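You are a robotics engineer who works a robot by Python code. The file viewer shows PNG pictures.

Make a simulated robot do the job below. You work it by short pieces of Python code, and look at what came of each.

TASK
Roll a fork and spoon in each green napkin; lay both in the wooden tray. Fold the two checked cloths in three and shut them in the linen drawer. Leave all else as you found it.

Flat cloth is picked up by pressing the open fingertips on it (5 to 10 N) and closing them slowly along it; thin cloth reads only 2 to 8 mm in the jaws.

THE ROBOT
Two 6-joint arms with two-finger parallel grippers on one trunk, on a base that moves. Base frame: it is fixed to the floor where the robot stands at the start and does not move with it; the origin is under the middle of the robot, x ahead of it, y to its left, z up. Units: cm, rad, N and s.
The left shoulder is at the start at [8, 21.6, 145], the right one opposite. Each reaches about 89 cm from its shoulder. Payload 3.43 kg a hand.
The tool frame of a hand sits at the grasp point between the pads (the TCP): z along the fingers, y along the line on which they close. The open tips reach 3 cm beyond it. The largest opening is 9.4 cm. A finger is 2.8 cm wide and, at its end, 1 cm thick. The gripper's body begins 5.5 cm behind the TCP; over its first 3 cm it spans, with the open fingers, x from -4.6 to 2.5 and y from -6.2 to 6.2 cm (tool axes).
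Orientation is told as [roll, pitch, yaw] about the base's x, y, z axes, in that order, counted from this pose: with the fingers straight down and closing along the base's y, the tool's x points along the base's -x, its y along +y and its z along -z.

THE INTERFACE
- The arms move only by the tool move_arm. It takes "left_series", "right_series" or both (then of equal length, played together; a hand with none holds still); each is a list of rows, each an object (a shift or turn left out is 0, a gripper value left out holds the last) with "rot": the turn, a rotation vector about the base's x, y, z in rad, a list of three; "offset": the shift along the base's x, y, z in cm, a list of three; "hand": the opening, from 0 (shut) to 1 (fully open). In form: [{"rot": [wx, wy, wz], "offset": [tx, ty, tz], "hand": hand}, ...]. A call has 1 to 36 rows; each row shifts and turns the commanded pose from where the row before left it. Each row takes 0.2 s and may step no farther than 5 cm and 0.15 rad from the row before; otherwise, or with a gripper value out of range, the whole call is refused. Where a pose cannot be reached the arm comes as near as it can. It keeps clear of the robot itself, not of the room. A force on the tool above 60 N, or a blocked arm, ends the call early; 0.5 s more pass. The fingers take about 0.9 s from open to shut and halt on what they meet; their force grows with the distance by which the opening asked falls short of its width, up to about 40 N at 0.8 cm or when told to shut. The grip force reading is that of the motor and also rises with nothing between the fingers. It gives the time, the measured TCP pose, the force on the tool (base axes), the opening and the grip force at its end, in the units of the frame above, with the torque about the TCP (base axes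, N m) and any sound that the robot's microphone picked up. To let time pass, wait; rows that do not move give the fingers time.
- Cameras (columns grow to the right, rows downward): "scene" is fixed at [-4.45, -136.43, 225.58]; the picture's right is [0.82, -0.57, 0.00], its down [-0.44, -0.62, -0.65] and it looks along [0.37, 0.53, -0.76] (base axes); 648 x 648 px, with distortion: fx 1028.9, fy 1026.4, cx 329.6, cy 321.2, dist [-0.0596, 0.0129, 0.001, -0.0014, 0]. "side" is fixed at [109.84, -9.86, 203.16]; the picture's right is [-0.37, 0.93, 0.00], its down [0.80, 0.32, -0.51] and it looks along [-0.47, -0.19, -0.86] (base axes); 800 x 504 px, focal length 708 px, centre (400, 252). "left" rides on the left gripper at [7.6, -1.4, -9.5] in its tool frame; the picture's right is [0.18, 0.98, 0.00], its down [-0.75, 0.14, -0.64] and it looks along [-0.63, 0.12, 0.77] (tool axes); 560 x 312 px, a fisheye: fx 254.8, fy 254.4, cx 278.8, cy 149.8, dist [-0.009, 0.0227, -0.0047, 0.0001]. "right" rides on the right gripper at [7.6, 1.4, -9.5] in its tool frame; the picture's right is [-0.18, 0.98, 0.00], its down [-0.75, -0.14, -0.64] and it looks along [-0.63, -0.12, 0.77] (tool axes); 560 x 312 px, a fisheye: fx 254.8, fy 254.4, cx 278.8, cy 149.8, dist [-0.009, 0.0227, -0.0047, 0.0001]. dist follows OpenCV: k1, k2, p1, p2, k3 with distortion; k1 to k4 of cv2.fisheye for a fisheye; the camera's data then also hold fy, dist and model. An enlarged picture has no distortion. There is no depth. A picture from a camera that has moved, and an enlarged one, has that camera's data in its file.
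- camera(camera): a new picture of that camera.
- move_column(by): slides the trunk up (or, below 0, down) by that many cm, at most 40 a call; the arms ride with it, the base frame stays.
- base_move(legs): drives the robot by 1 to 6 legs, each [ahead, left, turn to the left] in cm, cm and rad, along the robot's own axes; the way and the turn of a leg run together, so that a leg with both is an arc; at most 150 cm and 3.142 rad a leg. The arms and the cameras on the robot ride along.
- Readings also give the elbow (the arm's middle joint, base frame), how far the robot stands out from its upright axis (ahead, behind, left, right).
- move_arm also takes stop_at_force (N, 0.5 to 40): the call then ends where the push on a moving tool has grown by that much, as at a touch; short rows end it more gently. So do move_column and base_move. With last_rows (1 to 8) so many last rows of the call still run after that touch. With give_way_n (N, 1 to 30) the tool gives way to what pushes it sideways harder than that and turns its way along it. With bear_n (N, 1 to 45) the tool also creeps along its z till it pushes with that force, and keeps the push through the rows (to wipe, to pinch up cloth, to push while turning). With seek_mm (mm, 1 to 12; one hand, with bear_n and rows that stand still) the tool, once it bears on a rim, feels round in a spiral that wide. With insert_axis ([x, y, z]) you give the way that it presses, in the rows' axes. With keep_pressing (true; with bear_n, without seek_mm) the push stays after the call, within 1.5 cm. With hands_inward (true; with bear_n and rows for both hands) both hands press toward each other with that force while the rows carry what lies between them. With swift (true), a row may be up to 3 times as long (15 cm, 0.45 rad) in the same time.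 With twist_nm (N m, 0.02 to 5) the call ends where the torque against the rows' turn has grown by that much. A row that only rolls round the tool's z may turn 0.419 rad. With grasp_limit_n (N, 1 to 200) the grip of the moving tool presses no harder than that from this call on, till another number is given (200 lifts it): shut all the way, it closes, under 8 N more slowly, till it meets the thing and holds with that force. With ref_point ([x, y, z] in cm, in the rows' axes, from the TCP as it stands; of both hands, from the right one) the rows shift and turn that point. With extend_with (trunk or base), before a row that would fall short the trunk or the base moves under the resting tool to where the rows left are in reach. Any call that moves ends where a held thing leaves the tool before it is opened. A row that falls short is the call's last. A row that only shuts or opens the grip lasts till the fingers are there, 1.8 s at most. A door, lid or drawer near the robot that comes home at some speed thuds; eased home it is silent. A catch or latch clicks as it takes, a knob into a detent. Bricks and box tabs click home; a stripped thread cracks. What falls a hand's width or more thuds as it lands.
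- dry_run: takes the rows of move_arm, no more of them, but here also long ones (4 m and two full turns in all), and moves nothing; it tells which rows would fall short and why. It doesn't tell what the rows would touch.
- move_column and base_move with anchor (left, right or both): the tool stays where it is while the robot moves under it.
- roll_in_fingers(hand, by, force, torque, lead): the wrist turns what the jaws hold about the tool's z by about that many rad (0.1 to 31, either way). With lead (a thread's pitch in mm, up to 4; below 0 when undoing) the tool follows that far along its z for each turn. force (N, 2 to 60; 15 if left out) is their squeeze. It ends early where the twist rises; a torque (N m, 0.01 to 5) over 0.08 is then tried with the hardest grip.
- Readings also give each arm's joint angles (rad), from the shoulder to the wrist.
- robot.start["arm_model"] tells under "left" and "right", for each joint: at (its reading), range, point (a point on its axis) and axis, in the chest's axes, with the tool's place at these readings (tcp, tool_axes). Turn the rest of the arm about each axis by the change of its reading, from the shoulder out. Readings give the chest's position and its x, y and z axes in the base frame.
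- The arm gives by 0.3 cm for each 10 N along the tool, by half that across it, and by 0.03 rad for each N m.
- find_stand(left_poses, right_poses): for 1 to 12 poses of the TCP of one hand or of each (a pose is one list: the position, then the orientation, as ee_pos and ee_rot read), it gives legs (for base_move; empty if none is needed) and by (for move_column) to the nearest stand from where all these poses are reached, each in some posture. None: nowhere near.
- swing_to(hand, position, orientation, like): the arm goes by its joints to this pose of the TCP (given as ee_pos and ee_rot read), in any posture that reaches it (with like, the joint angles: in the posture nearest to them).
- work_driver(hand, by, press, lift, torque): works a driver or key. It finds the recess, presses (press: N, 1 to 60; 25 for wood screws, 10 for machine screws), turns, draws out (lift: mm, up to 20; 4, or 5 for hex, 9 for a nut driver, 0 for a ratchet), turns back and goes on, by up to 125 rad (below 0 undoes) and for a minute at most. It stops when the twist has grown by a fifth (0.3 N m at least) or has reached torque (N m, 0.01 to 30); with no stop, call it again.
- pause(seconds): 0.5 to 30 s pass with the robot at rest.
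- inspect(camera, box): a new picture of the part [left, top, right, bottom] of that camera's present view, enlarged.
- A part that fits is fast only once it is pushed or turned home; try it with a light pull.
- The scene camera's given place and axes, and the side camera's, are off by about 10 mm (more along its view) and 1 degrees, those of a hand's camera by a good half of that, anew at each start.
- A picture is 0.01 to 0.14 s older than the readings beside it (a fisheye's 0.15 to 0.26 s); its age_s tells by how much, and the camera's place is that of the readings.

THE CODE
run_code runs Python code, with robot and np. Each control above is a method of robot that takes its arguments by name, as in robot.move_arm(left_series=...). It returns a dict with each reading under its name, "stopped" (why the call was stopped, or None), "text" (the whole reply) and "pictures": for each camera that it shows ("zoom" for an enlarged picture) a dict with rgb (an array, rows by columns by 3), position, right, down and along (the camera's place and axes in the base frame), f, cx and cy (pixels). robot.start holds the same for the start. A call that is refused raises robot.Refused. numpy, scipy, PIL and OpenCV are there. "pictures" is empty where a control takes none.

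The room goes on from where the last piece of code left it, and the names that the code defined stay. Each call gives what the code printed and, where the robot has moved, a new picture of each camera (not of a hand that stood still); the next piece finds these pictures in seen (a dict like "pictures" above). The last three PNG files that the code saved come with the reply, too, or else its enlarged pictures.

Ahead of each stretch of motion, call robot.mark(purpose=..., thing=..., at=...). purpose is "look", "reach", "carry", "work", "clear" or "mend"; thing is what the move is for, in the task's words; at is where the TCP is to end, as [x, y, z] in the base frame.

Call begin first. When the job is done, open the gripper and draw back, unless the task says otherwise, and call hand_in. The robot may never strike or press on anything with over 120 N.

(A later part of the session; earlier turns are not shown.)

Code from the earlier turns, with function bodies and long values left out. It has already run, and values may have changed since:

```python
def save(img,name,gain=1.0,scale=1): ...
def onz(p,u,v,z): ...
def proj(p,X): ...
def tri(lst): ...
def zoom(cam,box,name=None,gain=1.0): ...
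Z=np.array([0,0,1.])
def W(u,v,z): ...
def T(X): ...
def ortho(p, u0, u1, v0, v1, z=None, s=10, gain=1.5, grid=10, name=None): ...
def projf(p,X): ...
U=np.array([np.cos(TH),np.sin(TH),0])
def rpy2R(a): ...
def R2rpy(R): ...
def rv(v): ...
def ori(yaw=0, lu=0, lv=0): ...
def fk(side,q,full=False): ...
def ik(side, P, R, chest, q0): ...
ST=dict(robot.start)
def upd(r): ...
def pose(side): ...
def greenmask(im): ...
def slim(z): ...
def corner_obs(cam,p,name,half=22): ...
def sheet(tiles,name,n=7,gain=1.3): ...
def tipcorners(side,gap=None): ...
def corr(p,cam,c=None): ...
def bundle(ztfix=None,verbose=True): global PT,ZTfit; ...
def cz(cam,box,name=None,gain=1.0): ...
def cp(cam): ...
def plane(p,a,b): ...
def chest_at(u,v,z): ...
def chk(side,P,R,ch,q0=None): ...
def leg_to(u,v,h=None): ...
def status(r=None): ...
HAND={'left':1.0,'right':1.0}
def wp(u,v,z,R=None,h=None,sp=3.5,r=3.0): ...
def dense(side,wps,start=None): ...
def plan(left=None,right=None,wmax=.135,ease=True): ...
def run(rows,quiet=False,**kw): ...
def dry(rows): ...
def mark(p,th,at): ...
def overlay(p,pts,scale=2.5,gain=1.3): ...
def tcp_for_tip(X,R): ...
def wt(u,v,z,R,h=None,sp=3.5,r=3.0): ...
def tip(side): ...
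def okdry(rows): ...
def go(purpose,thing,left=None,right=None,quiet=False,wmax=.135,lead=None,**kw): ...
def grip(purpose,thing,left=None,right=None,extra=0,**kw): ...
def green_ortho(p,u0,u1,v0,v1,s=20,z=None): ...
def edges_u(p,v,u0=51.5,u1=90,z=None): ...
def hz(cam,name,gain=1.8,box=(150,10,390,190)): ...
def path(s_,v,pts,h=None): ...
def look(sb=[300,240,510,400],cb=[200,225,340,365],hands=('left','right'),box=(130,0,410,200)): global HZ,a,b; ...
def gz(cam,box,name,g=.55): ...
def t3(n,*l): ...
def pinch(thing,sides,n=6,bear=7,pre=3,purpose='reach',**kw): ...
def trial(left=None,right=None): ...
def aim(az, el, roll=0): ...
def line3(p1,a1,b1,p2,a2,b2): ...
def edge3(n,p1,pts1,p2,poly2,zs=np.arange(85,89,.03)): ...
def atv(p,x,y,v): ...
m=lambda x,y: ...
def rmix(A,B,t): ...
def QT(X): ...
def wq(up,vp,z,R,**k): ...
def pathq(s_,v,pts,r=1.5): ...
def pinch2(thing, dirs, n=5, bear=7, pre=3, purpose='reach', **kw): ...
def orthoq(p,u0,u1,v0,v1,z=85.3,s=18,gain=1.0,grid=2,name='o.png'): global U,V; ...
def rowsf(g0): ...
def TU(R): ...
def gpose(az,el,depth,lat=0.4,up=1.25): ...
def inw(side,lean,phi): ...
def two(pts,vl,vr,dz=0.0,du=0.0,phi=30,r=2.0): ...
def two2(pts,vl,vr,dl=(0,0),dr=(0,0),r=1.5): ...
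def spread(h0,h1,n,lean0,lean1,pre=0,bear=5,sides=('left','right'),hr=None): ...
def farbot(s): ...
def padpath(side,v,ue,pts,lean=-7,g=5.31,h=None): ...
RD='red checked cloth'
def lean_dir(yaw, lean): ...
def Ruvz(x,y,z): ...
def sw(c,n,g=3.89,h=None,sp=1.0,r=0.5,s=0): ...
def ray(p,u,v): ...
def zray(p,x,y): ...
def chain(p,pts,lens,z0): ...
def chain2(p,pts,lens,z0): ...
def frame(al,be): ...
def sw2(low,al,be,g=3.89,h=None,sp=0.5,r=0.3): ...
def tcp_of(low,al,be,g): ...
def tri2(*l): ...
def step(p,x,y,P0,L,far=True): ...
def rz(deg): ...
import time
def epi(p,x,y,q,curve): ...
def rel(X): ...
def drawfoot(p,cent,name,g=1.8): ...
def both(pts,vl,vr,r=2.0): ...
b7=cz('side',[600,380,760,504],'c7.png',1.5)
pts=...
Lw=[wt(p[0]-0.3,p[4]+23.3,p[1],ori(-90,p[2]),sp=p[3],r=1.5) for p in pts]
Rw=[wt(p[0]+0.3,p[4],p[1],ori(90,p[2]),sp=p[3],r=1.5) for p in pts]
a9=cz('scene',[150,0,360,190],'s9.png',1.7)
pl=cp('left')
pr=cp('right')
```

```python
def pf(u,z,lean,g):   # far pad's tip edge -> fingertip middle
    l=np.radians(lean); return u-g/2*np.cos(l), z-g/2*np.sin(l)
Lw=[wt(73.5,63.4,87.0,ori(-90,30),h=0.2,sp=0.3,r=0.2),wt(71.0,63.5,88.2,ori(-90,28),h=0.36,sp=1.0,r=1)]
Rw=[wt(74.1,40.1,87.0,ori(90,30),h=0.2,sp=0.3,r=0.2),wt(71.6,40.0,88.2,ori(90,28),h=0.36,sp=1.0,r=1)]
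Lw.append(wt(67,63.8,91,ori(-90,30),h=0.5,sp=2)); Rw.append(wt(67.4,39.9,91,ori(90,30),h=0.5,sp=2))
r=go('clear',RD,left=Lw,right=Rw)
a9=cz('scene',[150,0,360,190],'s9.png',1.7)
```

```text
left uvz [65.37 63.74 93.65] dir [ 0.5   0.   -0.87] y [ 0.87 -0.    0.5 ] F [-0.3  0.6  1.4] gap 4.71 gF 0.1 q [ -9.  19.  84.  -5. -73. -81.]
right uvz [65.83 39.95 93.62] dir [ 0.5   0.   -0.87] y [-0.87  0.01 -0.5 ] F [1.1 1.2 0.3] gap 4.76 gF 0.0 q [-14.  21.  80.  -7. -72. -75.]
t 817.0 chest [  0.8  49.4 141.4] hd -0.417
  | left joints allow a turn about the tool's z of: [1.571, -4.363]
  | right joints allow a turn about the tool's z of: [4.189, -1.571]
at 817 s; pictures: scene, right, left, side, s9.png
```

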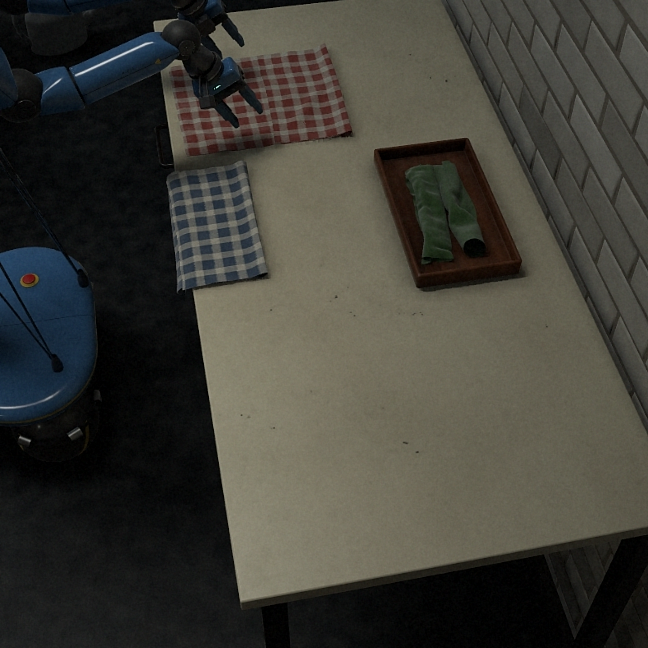

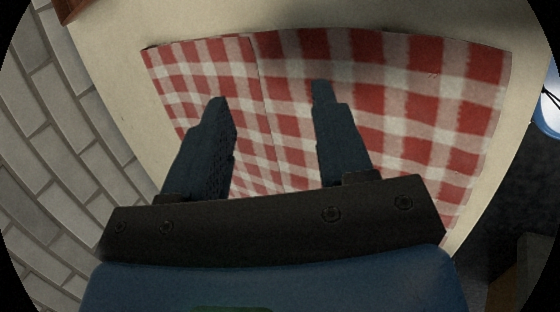

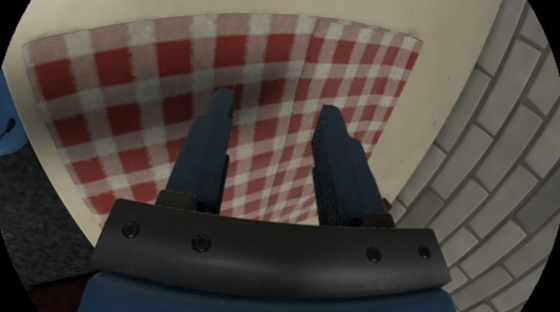

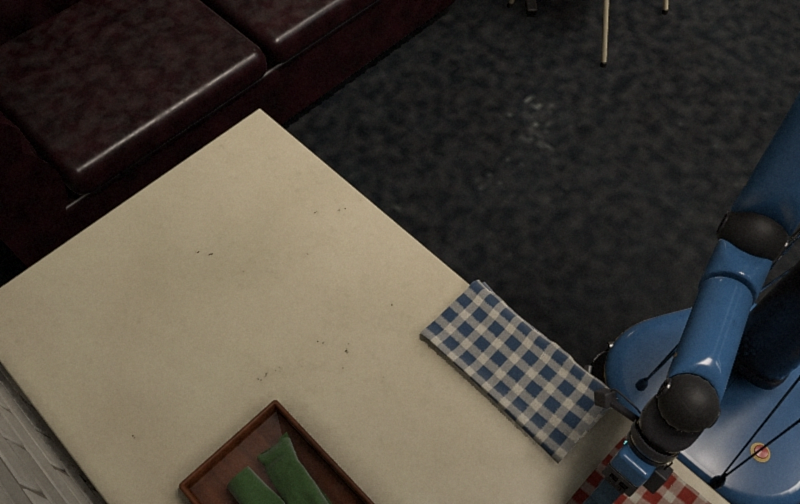

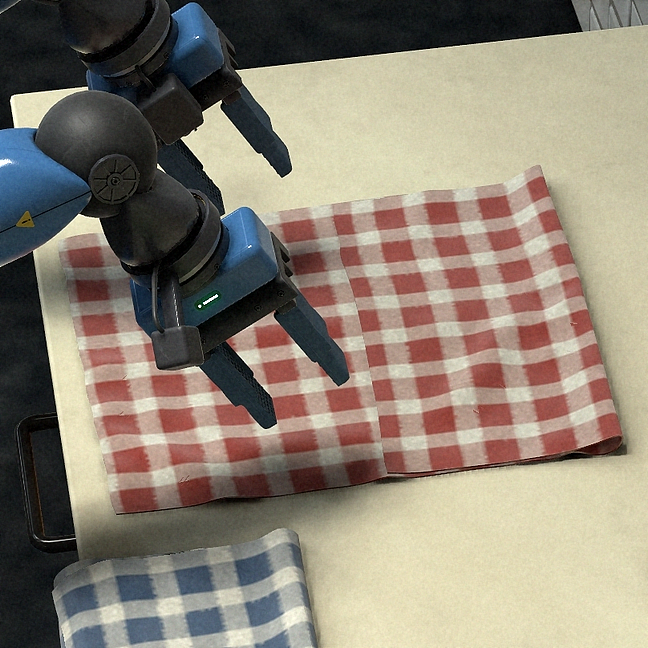

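```python
pl=cp('left'); pr=cp('right')
print('L hem',[T(onz(pl,x,y,85.2)).round(1) for x,y in [(22,47),(32,90),(50,135),(75,180),(100,222)]])
print('L edge',[T(onz(pl,x,y,85.0)).round(1) for x,y in [(10,100),(25,135),(50,180),(92,243)]])
print('R hem',[T(onz(pr,x,y,85.2)).round(1) for x,y in [(512,53),(507,90),(492,140),(472,190),(452,228)]])
print('R edge',[T(onz(pr,x,y,85.0)).round(1) for x,y in [(541,90),(525,135),(497,187),(452,255)]])
print('flap hem L',T(onz(pl,317,17,85.4)).round(1),'R',T(onz(pr,250,34,85.4)).round(1))
ortho(pl,44,64,50,72,z=85.1,s=30,gain=1.2,grid=2,name='o1.png'); ortho(pr,44,64,32,54,z=85.1,s=30,gain=1.6,grid=2,name='o2.png');
```

```text
L hem [array([53. , 67.7, 85.2]), array([52.9, 64.9, 85.2]), array([53. , 61.5, 85.2]), array([53.4, 56.9, 85.2]), array([53.6, 51. , 85.2])]
L edge [array([51. , 64.6, 85. ]), array([51. , 61.8, 85. ]), array([51.2, 57.4, 85. ]), array([51.3, 47.6, 85. ])]
R hem [array([54. , 37. , 85.2]), array([53.7, 39.4, 85.2]), array([53.6, 43.3, 85.2]), array([53.4, 48.6, 85.2]), array([53.3, 54.5, 85.2])]
R edge [array([51.2, 38.9, 85. ]), array([51.1, 42.4, 85. ]), array([51.3, 47.8, 85. ]), array([51.3, 60. , 85. ])]
flap hem L [72.9 68.4 85.4] R [72.1 37.  85.4]
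at 817 s; pictures: o1.png, o2.png
```

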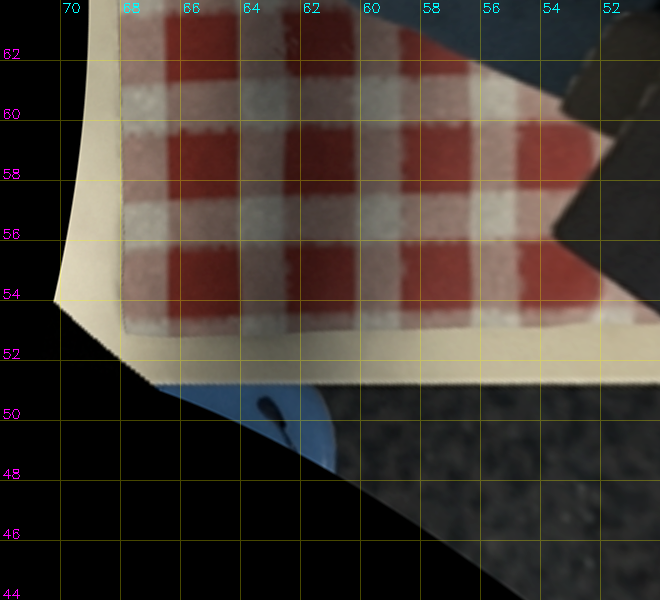

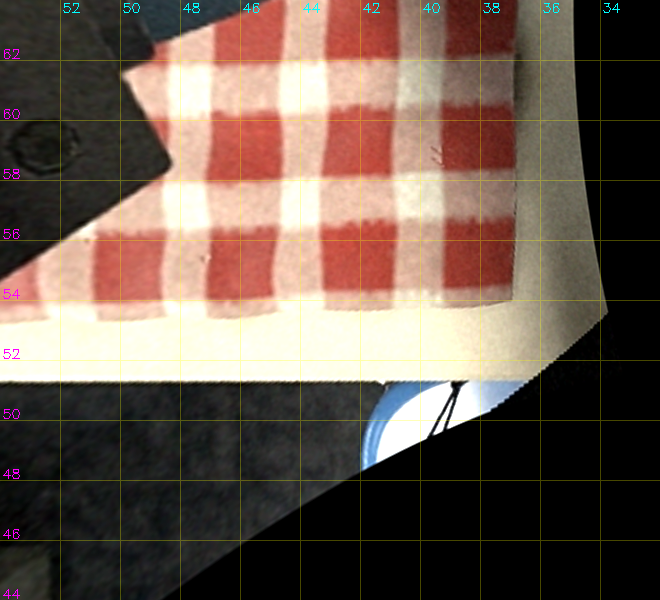

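```python
g_=8.5; hh_=0.92
def E2(uf,zf,lean,g,h,sp,r=0.8,du=(0,0)):
    u_,z_=pf(uf,zf,lean,g)
    return wt(u_+du[0],65.0,z_,ori(-90,lean),h=h,sp=sp,r=r), wt(u_+du[1],39.6,z_,ori(90,lean),h=h,sp=sp,r=r)
seq=[E2(60,93,36,g_,hh_,2.5,r=2,du=(0,0.8)),E2(55.7,91,38,g_,hh_,2.0,r=1.5,du=(0,0.8)),E2(55.7,85.55,38,g_,hh_,1.3,du=(0,0.8))]
Lw=[s[0] for s in seq]; Rw=[s[1] for s in seq]
print(trial(Lw,Rw))
r=go('reach',RD,left=Lw,right=Rw)
a9=cz('scene',[130,30,270,170],'s9.png',1.7)
```

```text
(12, 'every row is in reach')
left uvz [50.64 65.02 85.28] dir [ 0.61  0.   -0.79] y [ 0.79 -0.    0.61] F [-1.1  1.3  1.2] gap 8.62 gF 0.1 q [-12.  -9.  99.  -9. -54. -76.]
right uvz [51.33 39.59 85.34] dir [ 0.62 -0.   -0.79] y [-0.79 -0.01 -0.62] F [2.8 2.2 1.8] gap 8.65 gF 0.1 q [-21.  -5.  96. -16. -55. -64.]
t 819.9 chest [  0.8  49.4 141.4] hd -0.417
  | left joints allow a turn about the tool's z of: [1.571, -4.189]
  | right joints allow a turn about the tool's z of: [4.014, -1.745]
at 820 s; pictures: scene, right, left, side, s9.png
```

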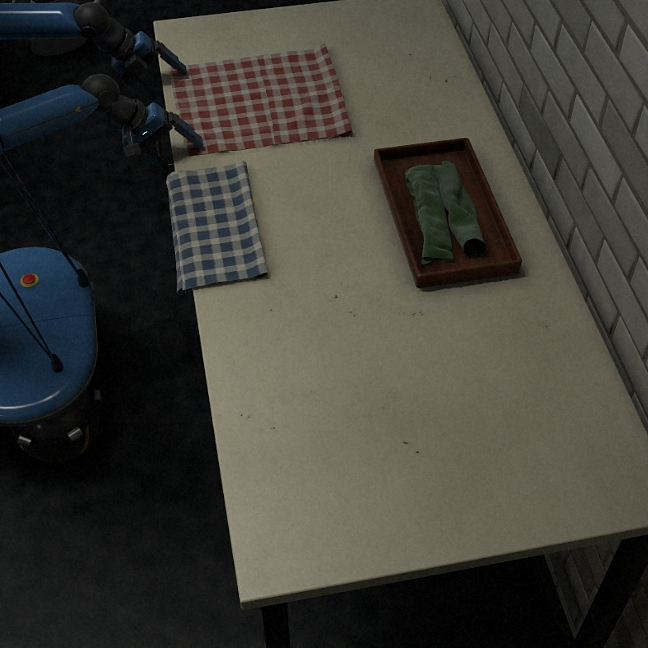

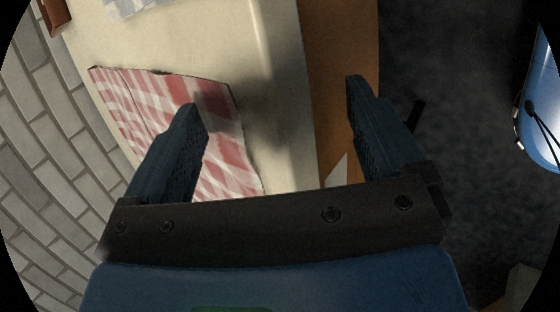

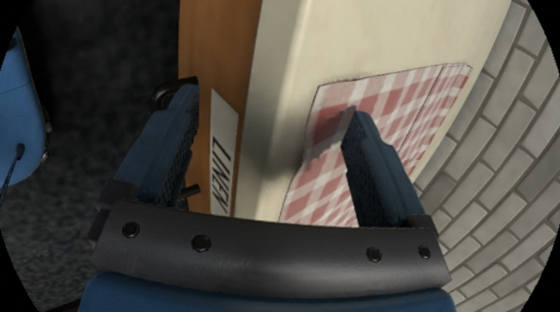

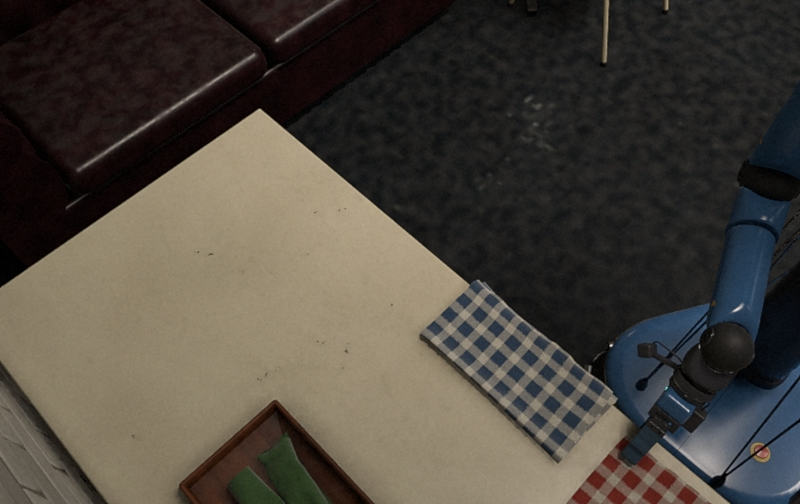

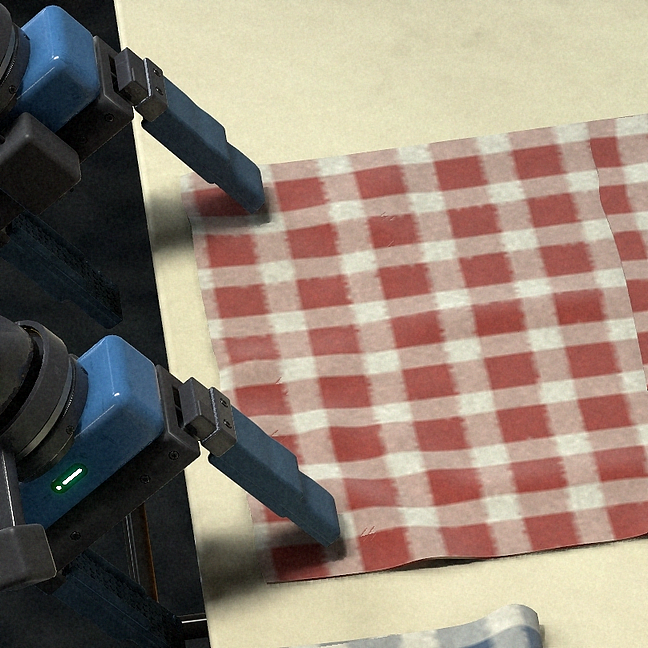

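```python
def rowsU(d,n,pre=3):
    return [{'offset':[0,0,0]}]*pre+[{'offset':list(map(float,U*d/n))}]*n
mark('work',RD,W(46.4,65,85))
r=upd(robot.move_arm(left_series=rowsU(-4.5,7),right_series=rowsU(-5.2,7),bear_n=4)); status(r)
a9=cz('scene',[130,30,360,190],'s9.png',1.7)
def Pf(side):
    P,R=pose(side); Rt=TU(R); y=Rt[1] if Rt[1][2]>0 else -Rt[1]; return tip(side)+y*ST_gap(side)/2
print([k for k in ST if 'open' in k or 'gap' in k or 'grip' in k])
```

```text
left uvz [47.07 64.99 84.73] dir [ 0.63 -0.   -0.78] y [ 0.78 -0.    0.63] F [ 2.   0.2 11.2] gap 8.72 gF 3.2 q [-13. -14. 102. -11. -50. -73.]
right uvz [46.97 39.65 84.73] dir [ 0.63  0.   -0.78] y [-0.78 -0.01 -0.63] F [ 3.9  0.4 10.4] gap 8.74 gF 3.6 q [-25. -12. 100. -19. -54. -59.]
t 822.3 chest [  0.6  49.4 141.5] hd -0.417
  | left joints allow a turn about the tool's z of: [1.745, -4.189]
  | right joints allow a turn about the tool's z of: [4.014, -1.92]
['left_finger_gap', 'right_finger_gap']
at 822 s; pictures: scene, right, left, side, s9.png
```

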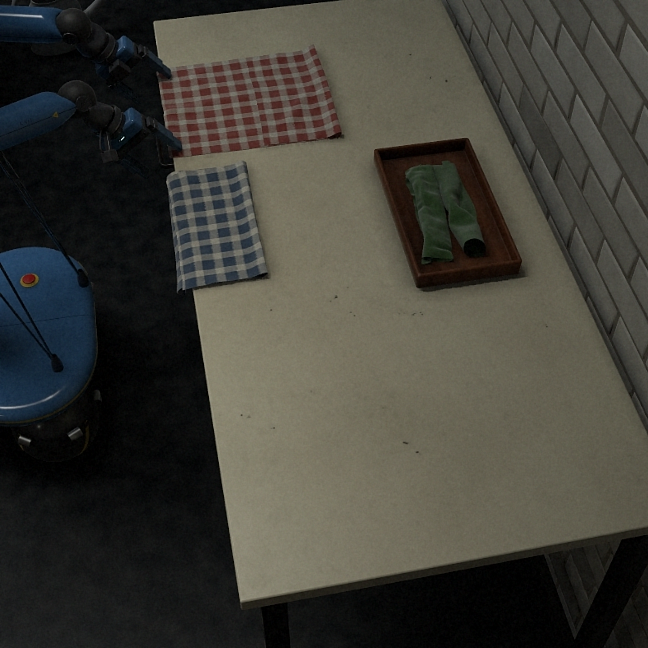

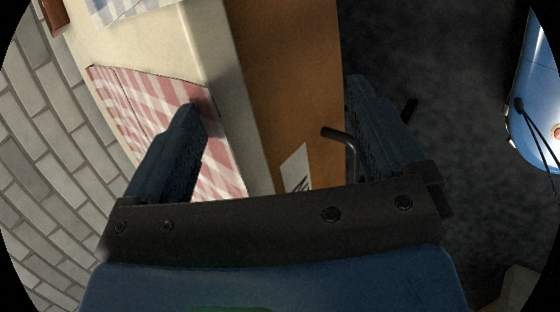

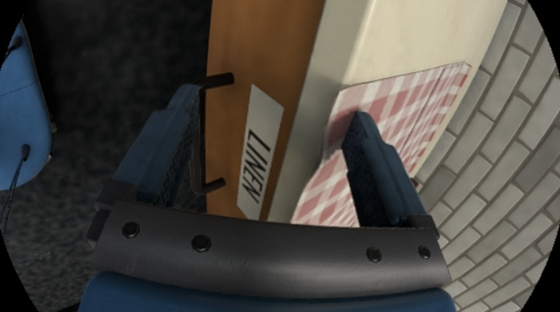

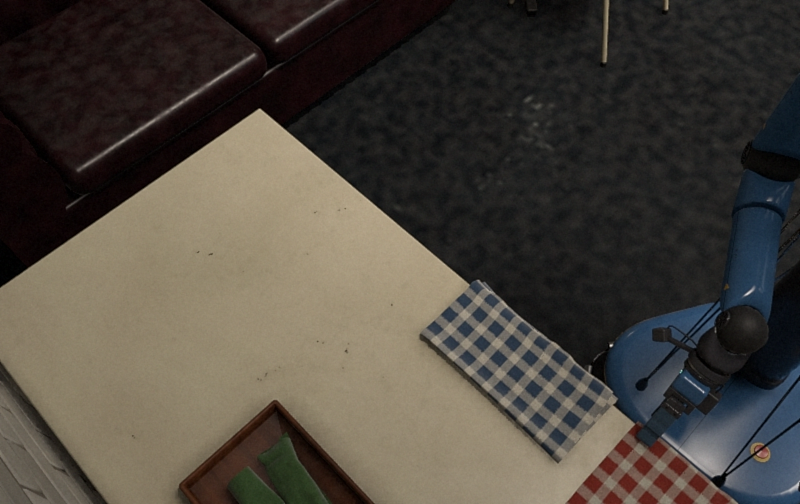

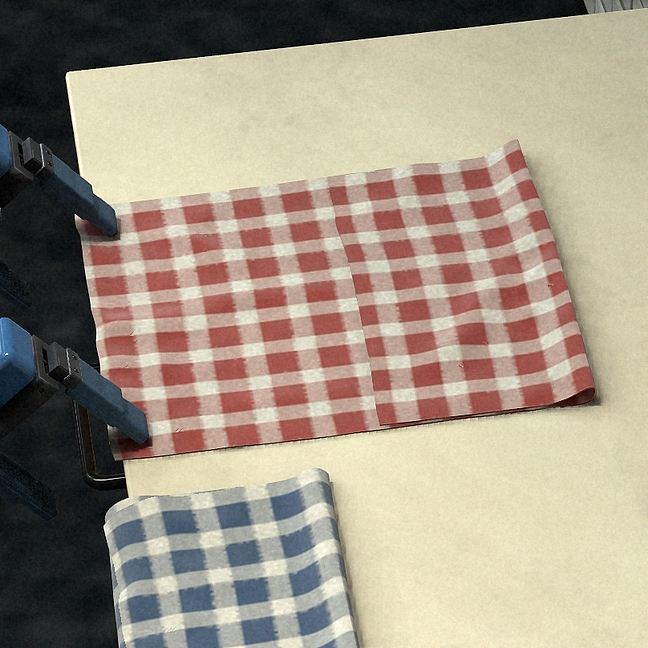

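```python
def Pf(side):
    Rt=TU(pose(side)[1]); y=Rt[1] if Rt[1][2]>0 else -Rt[1]; return tip(side)+y*ST[side+'_finger_gap']/2
print(Pf('left'),Pf('right'))
p6=cz('left',[290,60,410,180],'l6.png',1.3); q1=cz('right',[150,55,270,175],'q1.png',1.5)
a8=cz('scene',[150,55,210,165],'s8.png',1.8)
print('R corner',T(onz(a9,113,460,85.15)).round(1),'fold R',T(onz(a9,596,395,85.7)).round(1),'fold L',T(onz(a9,518,141,86.3)).round(1))
```

```text
[52.35894289 64.98661853 85.14785926] [52.27202032 39.70215221 85.1541779 ]
R corner [50.2 36.9 85.2] fold R [86.3 36.8 85.7] fold L [86.2 68.5 86.3]
at 822 s; pictures: l6.png, q1.png, s8.png
```

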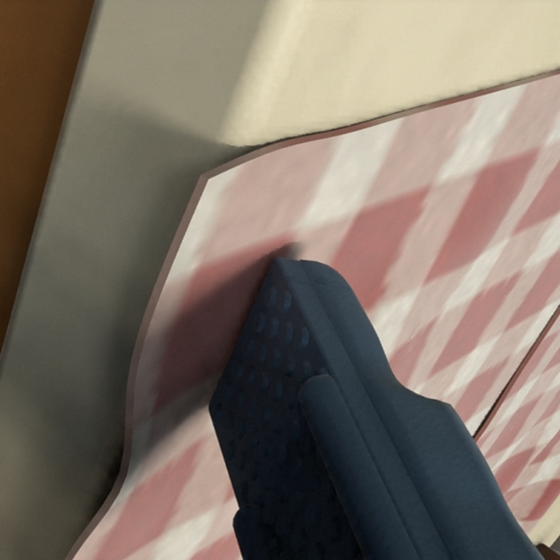

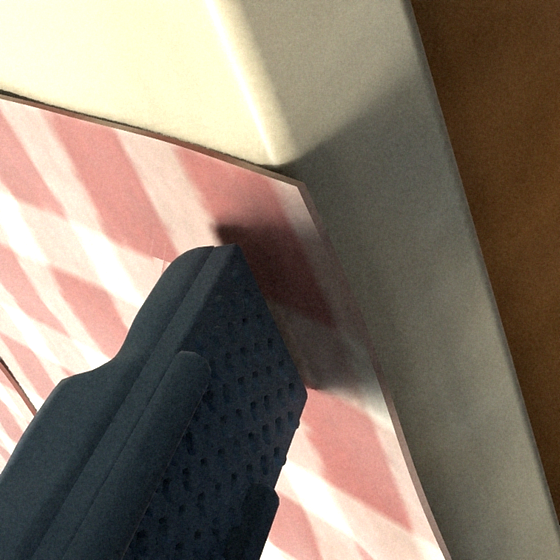

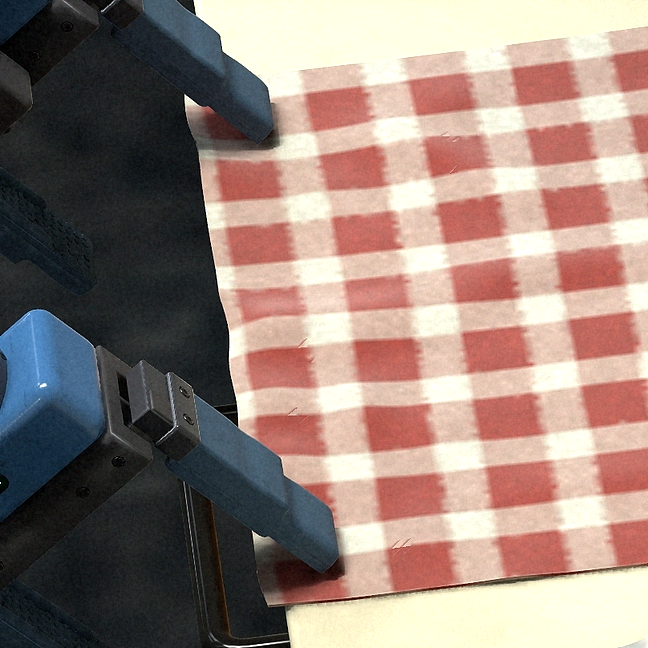

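```python
seq=[E2(50.8,85.15,39.5,8.7,0.92,0.45,r=0.2),E2(50.5,85.35,52,6.2,0.66,1.2,r=0.3),E2(50.45,85.45,66,2.8,0.29,1.0,r=0.3)]
Lw=[s[0] for s in seq]; Rw=[s[1] for s in seq]
print(trial(Lw,Rw))
r=go('reach',RD,left=Lw,right=Rw)
print(Pf('left'),Pf('right'))
p6=cz('left',[220,40,340,160],'l6.png',1.3); q1=cz('right',[205,35,325,155],'q1.png',1.5)
a8=cz('scene',[140,55,210,175],'s8.png',1.8)
```

```text
(8, 'every row is in reach')
left uvz [46.99 65.03 84.86] dir [ 0.91 -0.   -0.42] y [ 0.42 -0.    0.91] F [-0.8  0.9  1.4] gap 5.98 gF 0.1 q [-17. -20.  94. -58. -18. -26.]
right uvz [47.1  39.56 84.92] dir [ 0.91 -0.   -0.42] y [-0.42  0.   -0.91] F [ 0.3  1.8 -0.2] gap 6.37 gF 0.0 q [-31. -16.  91. -67. -30. -12.]
t 824.6 chest [  0.8  49.4 141.4] hd -0.417
  | left joints allow a turn about the tool's z of: [2.443, -3.491]
  | right joints allow a turn about the tool's z of: [3.142, -2.793]
[50.96604993 65.03187206 86.30906858] [51.16045252 39.55545202 86.55467546]
at 826 s; pictures: scene, right, left, side, l6.png, q1.png, s8.png
```

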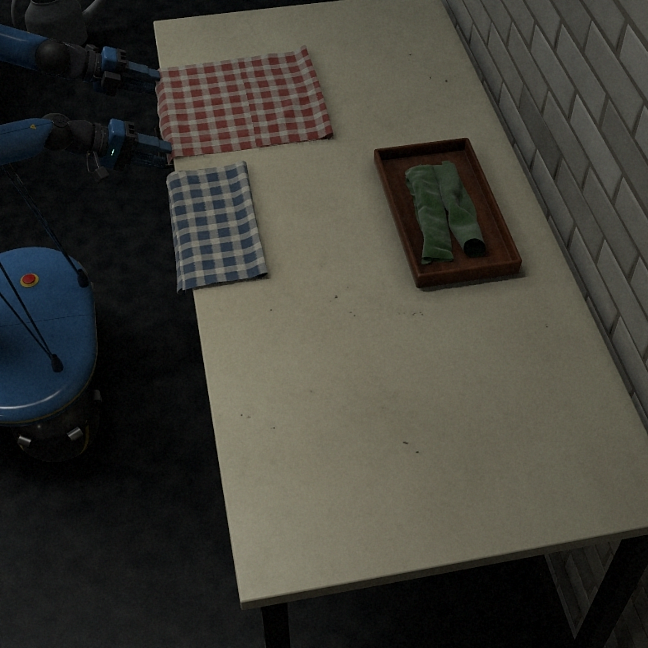

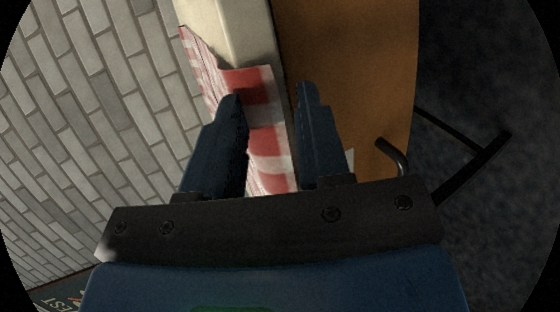

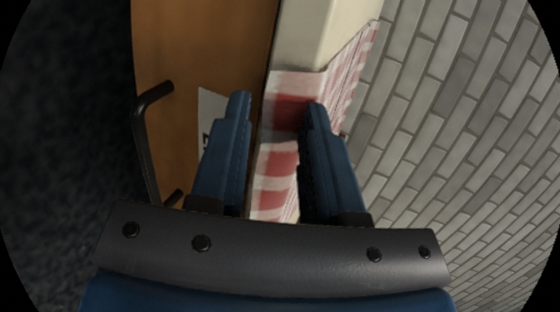

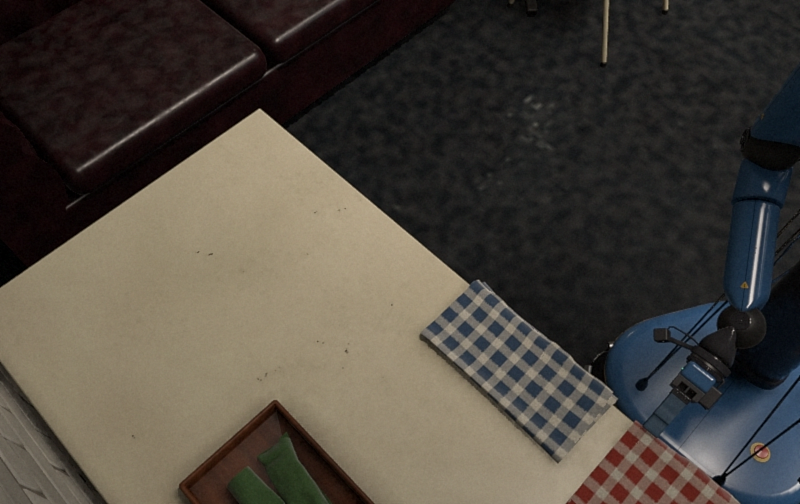

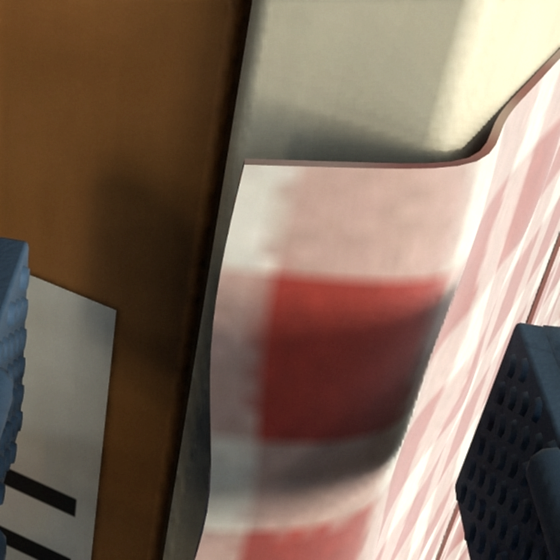

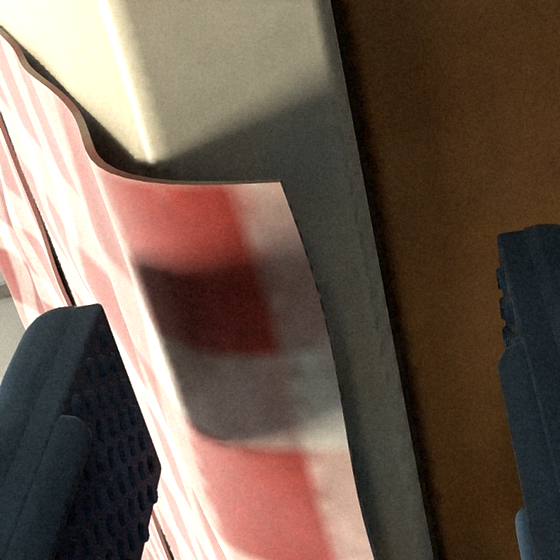

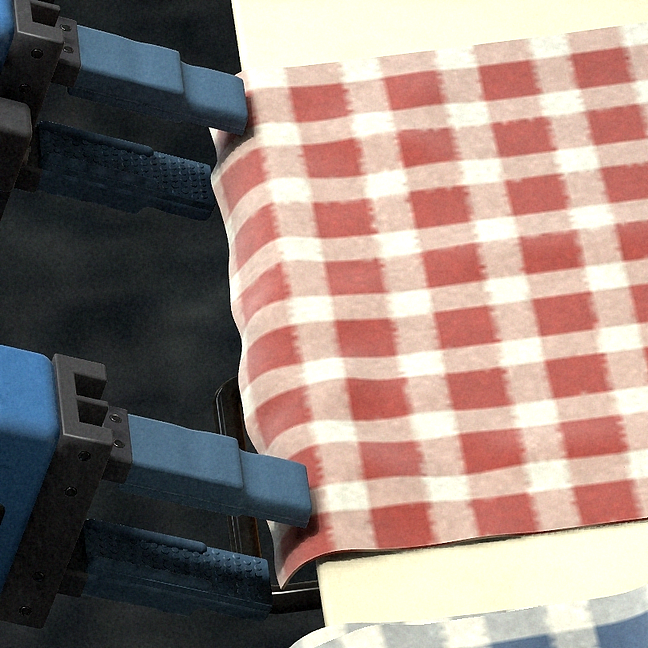

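```python
r=upd(robot.camera(camera='left')); print(r.keys())
p6=cz('left',[220,40,340,160],'l6.png',1.3); q1=cz('right',[205,35,325,155],'q1.png',1.5)
a8=cz('scene',[140,55,210,175],'s8.png',1.8)
status()
```

```text
dict_keys(['stopped', 'text', 'taken', 'pictures'])
left uvz [46.99 65.03 84.86] dir [ 0.91 -0.   -0.42] y [ 0.42 -0.    0.91] F [-0.8  0.9  1.4] gap 5.98 gF 0.1 q [-17. -20.  94. -58. -18. -26.]
right uvz [47.1  39.56 84.92] dir [ 0.91 -0.   -0.42] y [-0.42  0.   -0.91] F [ 0.3  1.8 -0.2] gap 6.37 gF 0.0 q [-31. -16.  91. -67. -30. -12.]
t 824.6 chest [  0.8  49.4 141.4] hd -0.417
at 827 s; pictures: l6.png, q1.png, s8.png
```

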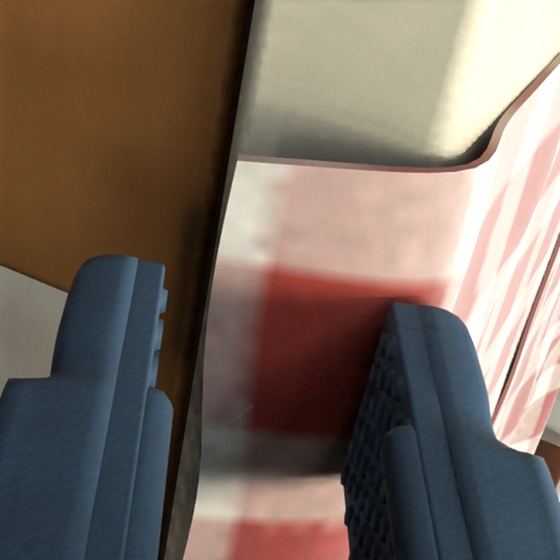

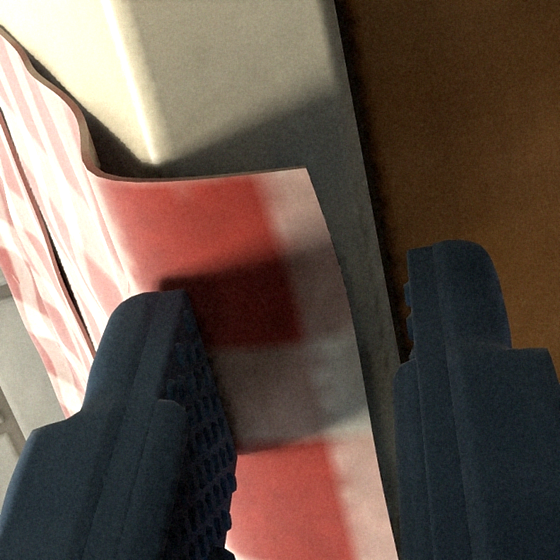

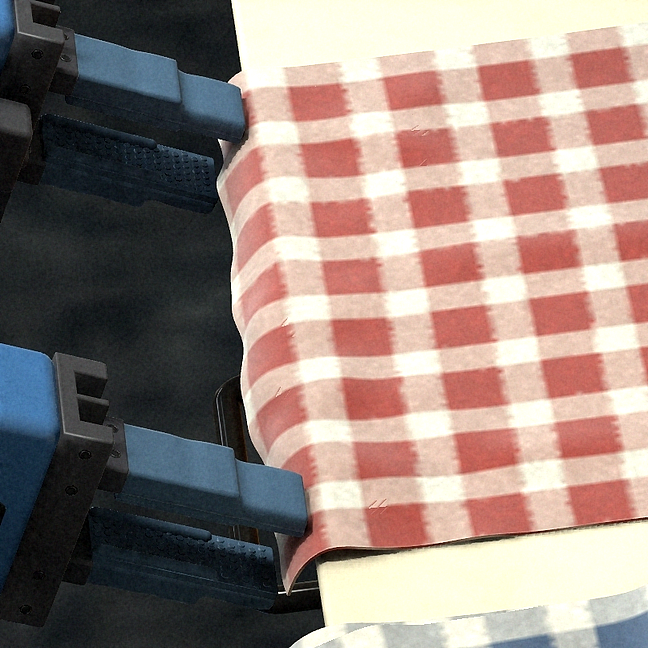

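```python
t3('R corner',(q1,304,168),(a8,288,596))
def hem_at(p,x,y,v): return np.round(atv(p,x,y,v),2)
print('L corner',hem_at(p6,238,158,67.9),'bend',hem_at(p6,470,165,67.9),'tbl top',hem_at(p6,440,160,67.9),'tbl bot',hem_at(p6,237,150,67.9))
print('L hem',hem_at(p6,214,257,66.4),hem_at(p6,201,430,64.0))
print('R corner',hem_at(q1,304,168,36.9),'bend',hem_at(q1,110,176,36.9),'tbl top',hem_at(q1,155,160,36.9))
print('R hem',hem_at(q1,358,337,39.3),hem_at(q1,374,440,40.9))
# table face / underside from the two hand cameras
def line3(p,a,b):
    o,d1=ray(p,*a); _,d2=ray(p,*b); n=np.cross(d1,d2); n/=np.linalg.norm(n); return n,n@o
for nm,p,a_,b_ in [('L under',p6,(254,0),(192,470)),('R under',q1,(333,0),(398,350))]:
    n,c=line3(p,a_,b_); v_=65 if nm[0]=='L' else 39.6
    for u_ in (51.0,51.2):
        z=(c-n@W(u_,v_,0))/n[2]; print(nm,u_,round(z,2))
```

```text
R corner [49.6 36.8 83.4] [0.05, 0.05]
L corner [49.1  67.9  83.11] bend [51.21 67.9  85.21] tbl top [51.04 67.9  84.88] tbl bot [49.29 67.9  83.01]
L hem [49.57 66.4  82.83] [49.39 64.   83.12]
R corner [49.9  36.9  83.31] bend [51.9  36.9  85.27] tbl top [51.92 36.9  84.64]
R hem [49.84 39.3  83.09] [49.74 40.9  83.2 ]
L under 51.0 82.34
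L under 51.2 82.25
R under 51.0 82.1
R under 51.2 82.02
at 827 s; pictures: none, as the robot has not moved
```

```python
def C2(u,z,lean,h,sp,r=0.3,du=(0,0),vs=(65.0,39.6)):
    return wt(u+du[0],vs[0],z,ori(-90,lean),h=h,sp=sp,r=r), wt(u+du[1],vs[1],z,ori(90,lean),h=h,sp=sp,r=r)
def go2(purpose,thing,seq,**kw): return go(purpose,thing,left=[s[0] for s in seq],right=[s[1] for s in seq],**kw)
seq=[C2(49.9,84.05,76,0.46,0.4),C2(50.55,84.15,84,0.46,0.4),C2(50.55,85.3,84,0.46,0.5)]
print(trial([s[0] for s in seq],[s[1] for s in seq]))
```

```text
(6, 'every row is in reach')
at 827 s; pictures: scene, side
```

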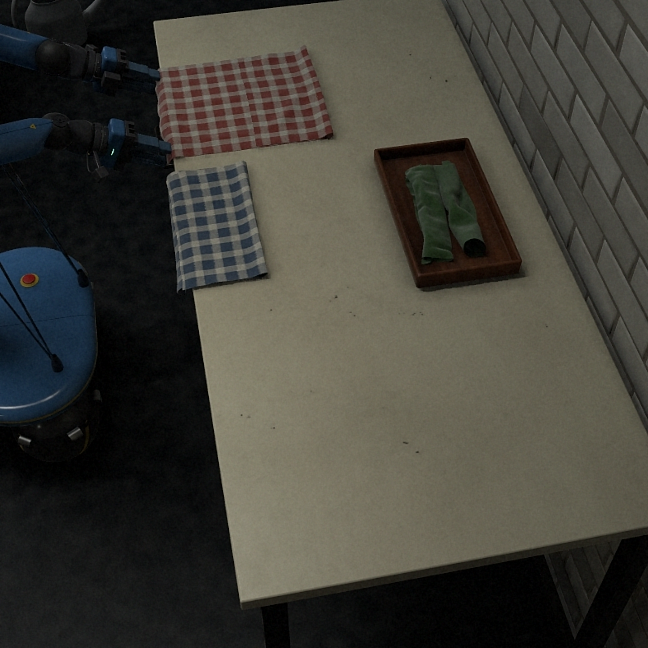

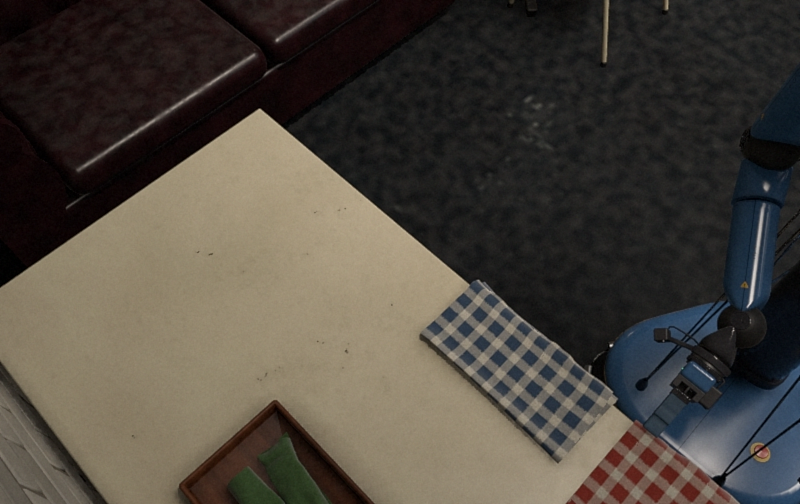

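```python
seq=[C2(49.85,84.05,76,0.46,0.25),C2(50.55,84.15,84,0.46,0.25),C2(50.55,85.3,84,0.46,0.4)]
r=go2('reach',RD,seq)
time.sleep(0.6)
p6=cz('left',[210,40,350,180],'l6.png',1.3); q1=cz('right',[195,35,335,175],'q1.png',1.5)
a8=cz('scene',[140,55,210,175],'s8.png',1.8)
```

```text
left uvz [47.56 65.   85.6 ] dir [ 0.99  0.01 -0.11] y [0.11 0.   0.99] F [-1.9 -0.8  1.3] gap 4.19 gF 0.1 q [ -18.  -17.   80. -137.  -28.   53.]
right uvz [47.6  39.56 85.68] dir [ 0.99 -0.   -0.11] y [-0.11  0.   -0.99] F [2.7 2.2 0.4] gap 4.26 gF 0.1 q [ -32.  -14.   77. -117.  -37.   37.]
t 828.8 chest [  0.8  49.4 141.4] hd -0.417
  | left joints allow a turn about the tool's z of: [3.84, -2.094]
  | right joints allow a turn about the tool's z of: [2.269, -3.665]
at 829 s; pictures: scene, right, left, side, l6.png, q1.png, s8.png
```

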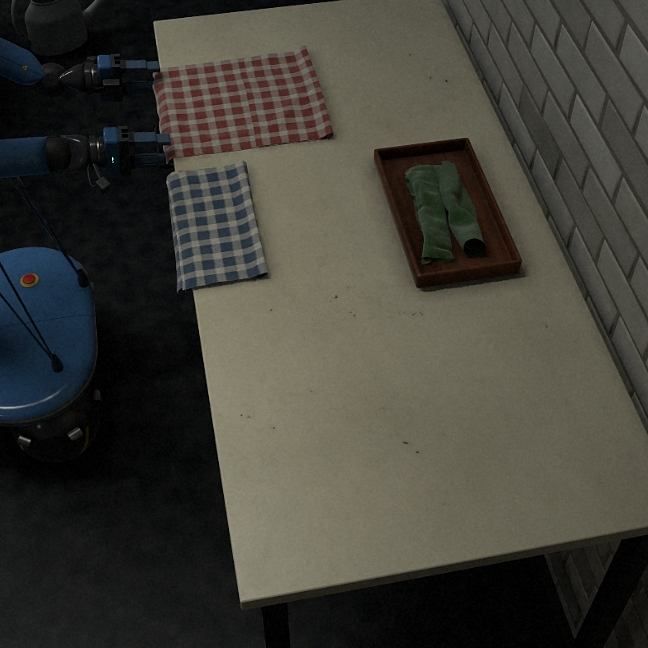

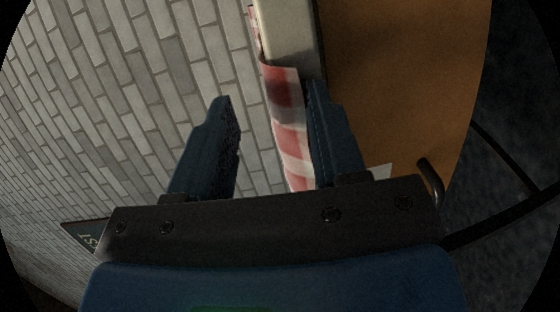

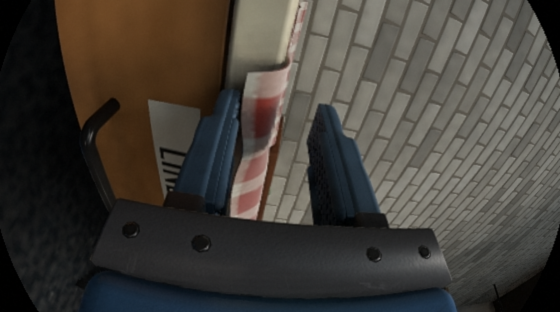

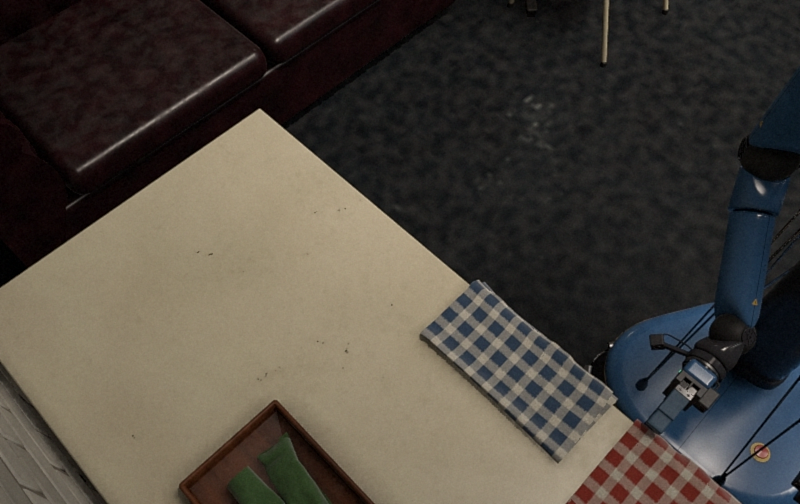

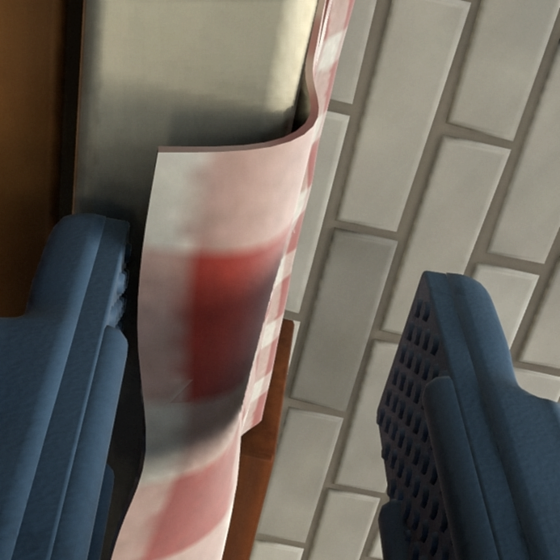

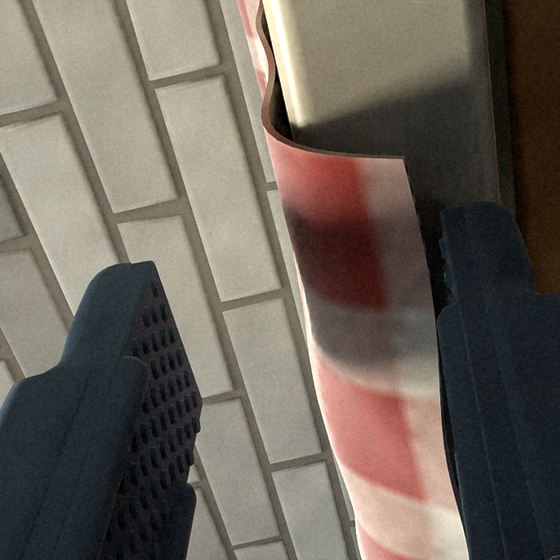

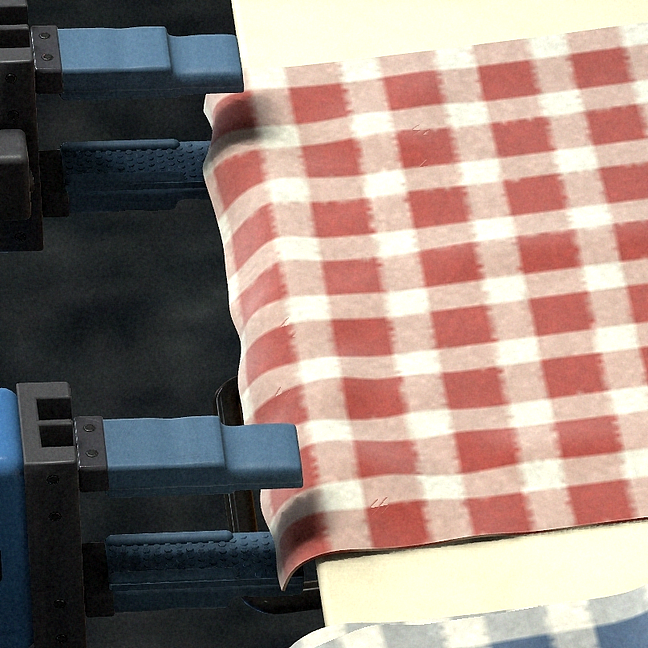

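```python
seq=[C2(50.1,85.45,82,0.0,0.06),C2(50.1,85.45,82,0.0,0.06)]
L_=[{'offset':list(map(float,-0.45*U/7+0.15*Z/7)),'hand':float(0.46*(1-(i+1)/7))} for i in range(7)]+[{'hand':0.0}]*2
mark('reach',RD,W(47.1,65,85.8))
r=upd(robot.move_arm(left_series=L_,right_series=L_)); HAND['left']=0.0; HAND['right']=0.0; status(r)
p6=cz('left',[210,40,350,180],'l6.png',1.3); q1=cz('right',[195,35,335,175],'q1.png',1.5)
a8=cz('scene',[140,55,210,175],'s8.png',1.8)
```

```text
left uvz [47.14 65.09 85.73] dir [ 0.99  0.   -0.11] y [0.11 0.   0.99] F [-2.5 -0.9  2.1] gap 0.21 gF 16.3 q [ -18.  -18.   80. -137.  -28.   52.]
right uvz [47.16 39.61 85.84] dir [ 0.99 -0.   -0.11] y [-0.11  0.   -0.99] F [1.6 1.6 2.9] gap 0.21 gF 16.3 q [ -33.  -14.   78. -116.  -37.   36.]
t 832.8 chest [  0.8  49.4 141.4] hd -0.417
  | left_mean force: [-2.63, 0.21, 2.11]
  | right_mean force: [2.36, 1.31, 2.89]
  | left joints allow a turn about the tool's z of: [3.84, -2.094]
  | right joints allow a turn about the tool's z of: [2.269, -3.665]
at 833 s; pictures: scene, right, left, side, l6.png, q1.png, s8.png
```

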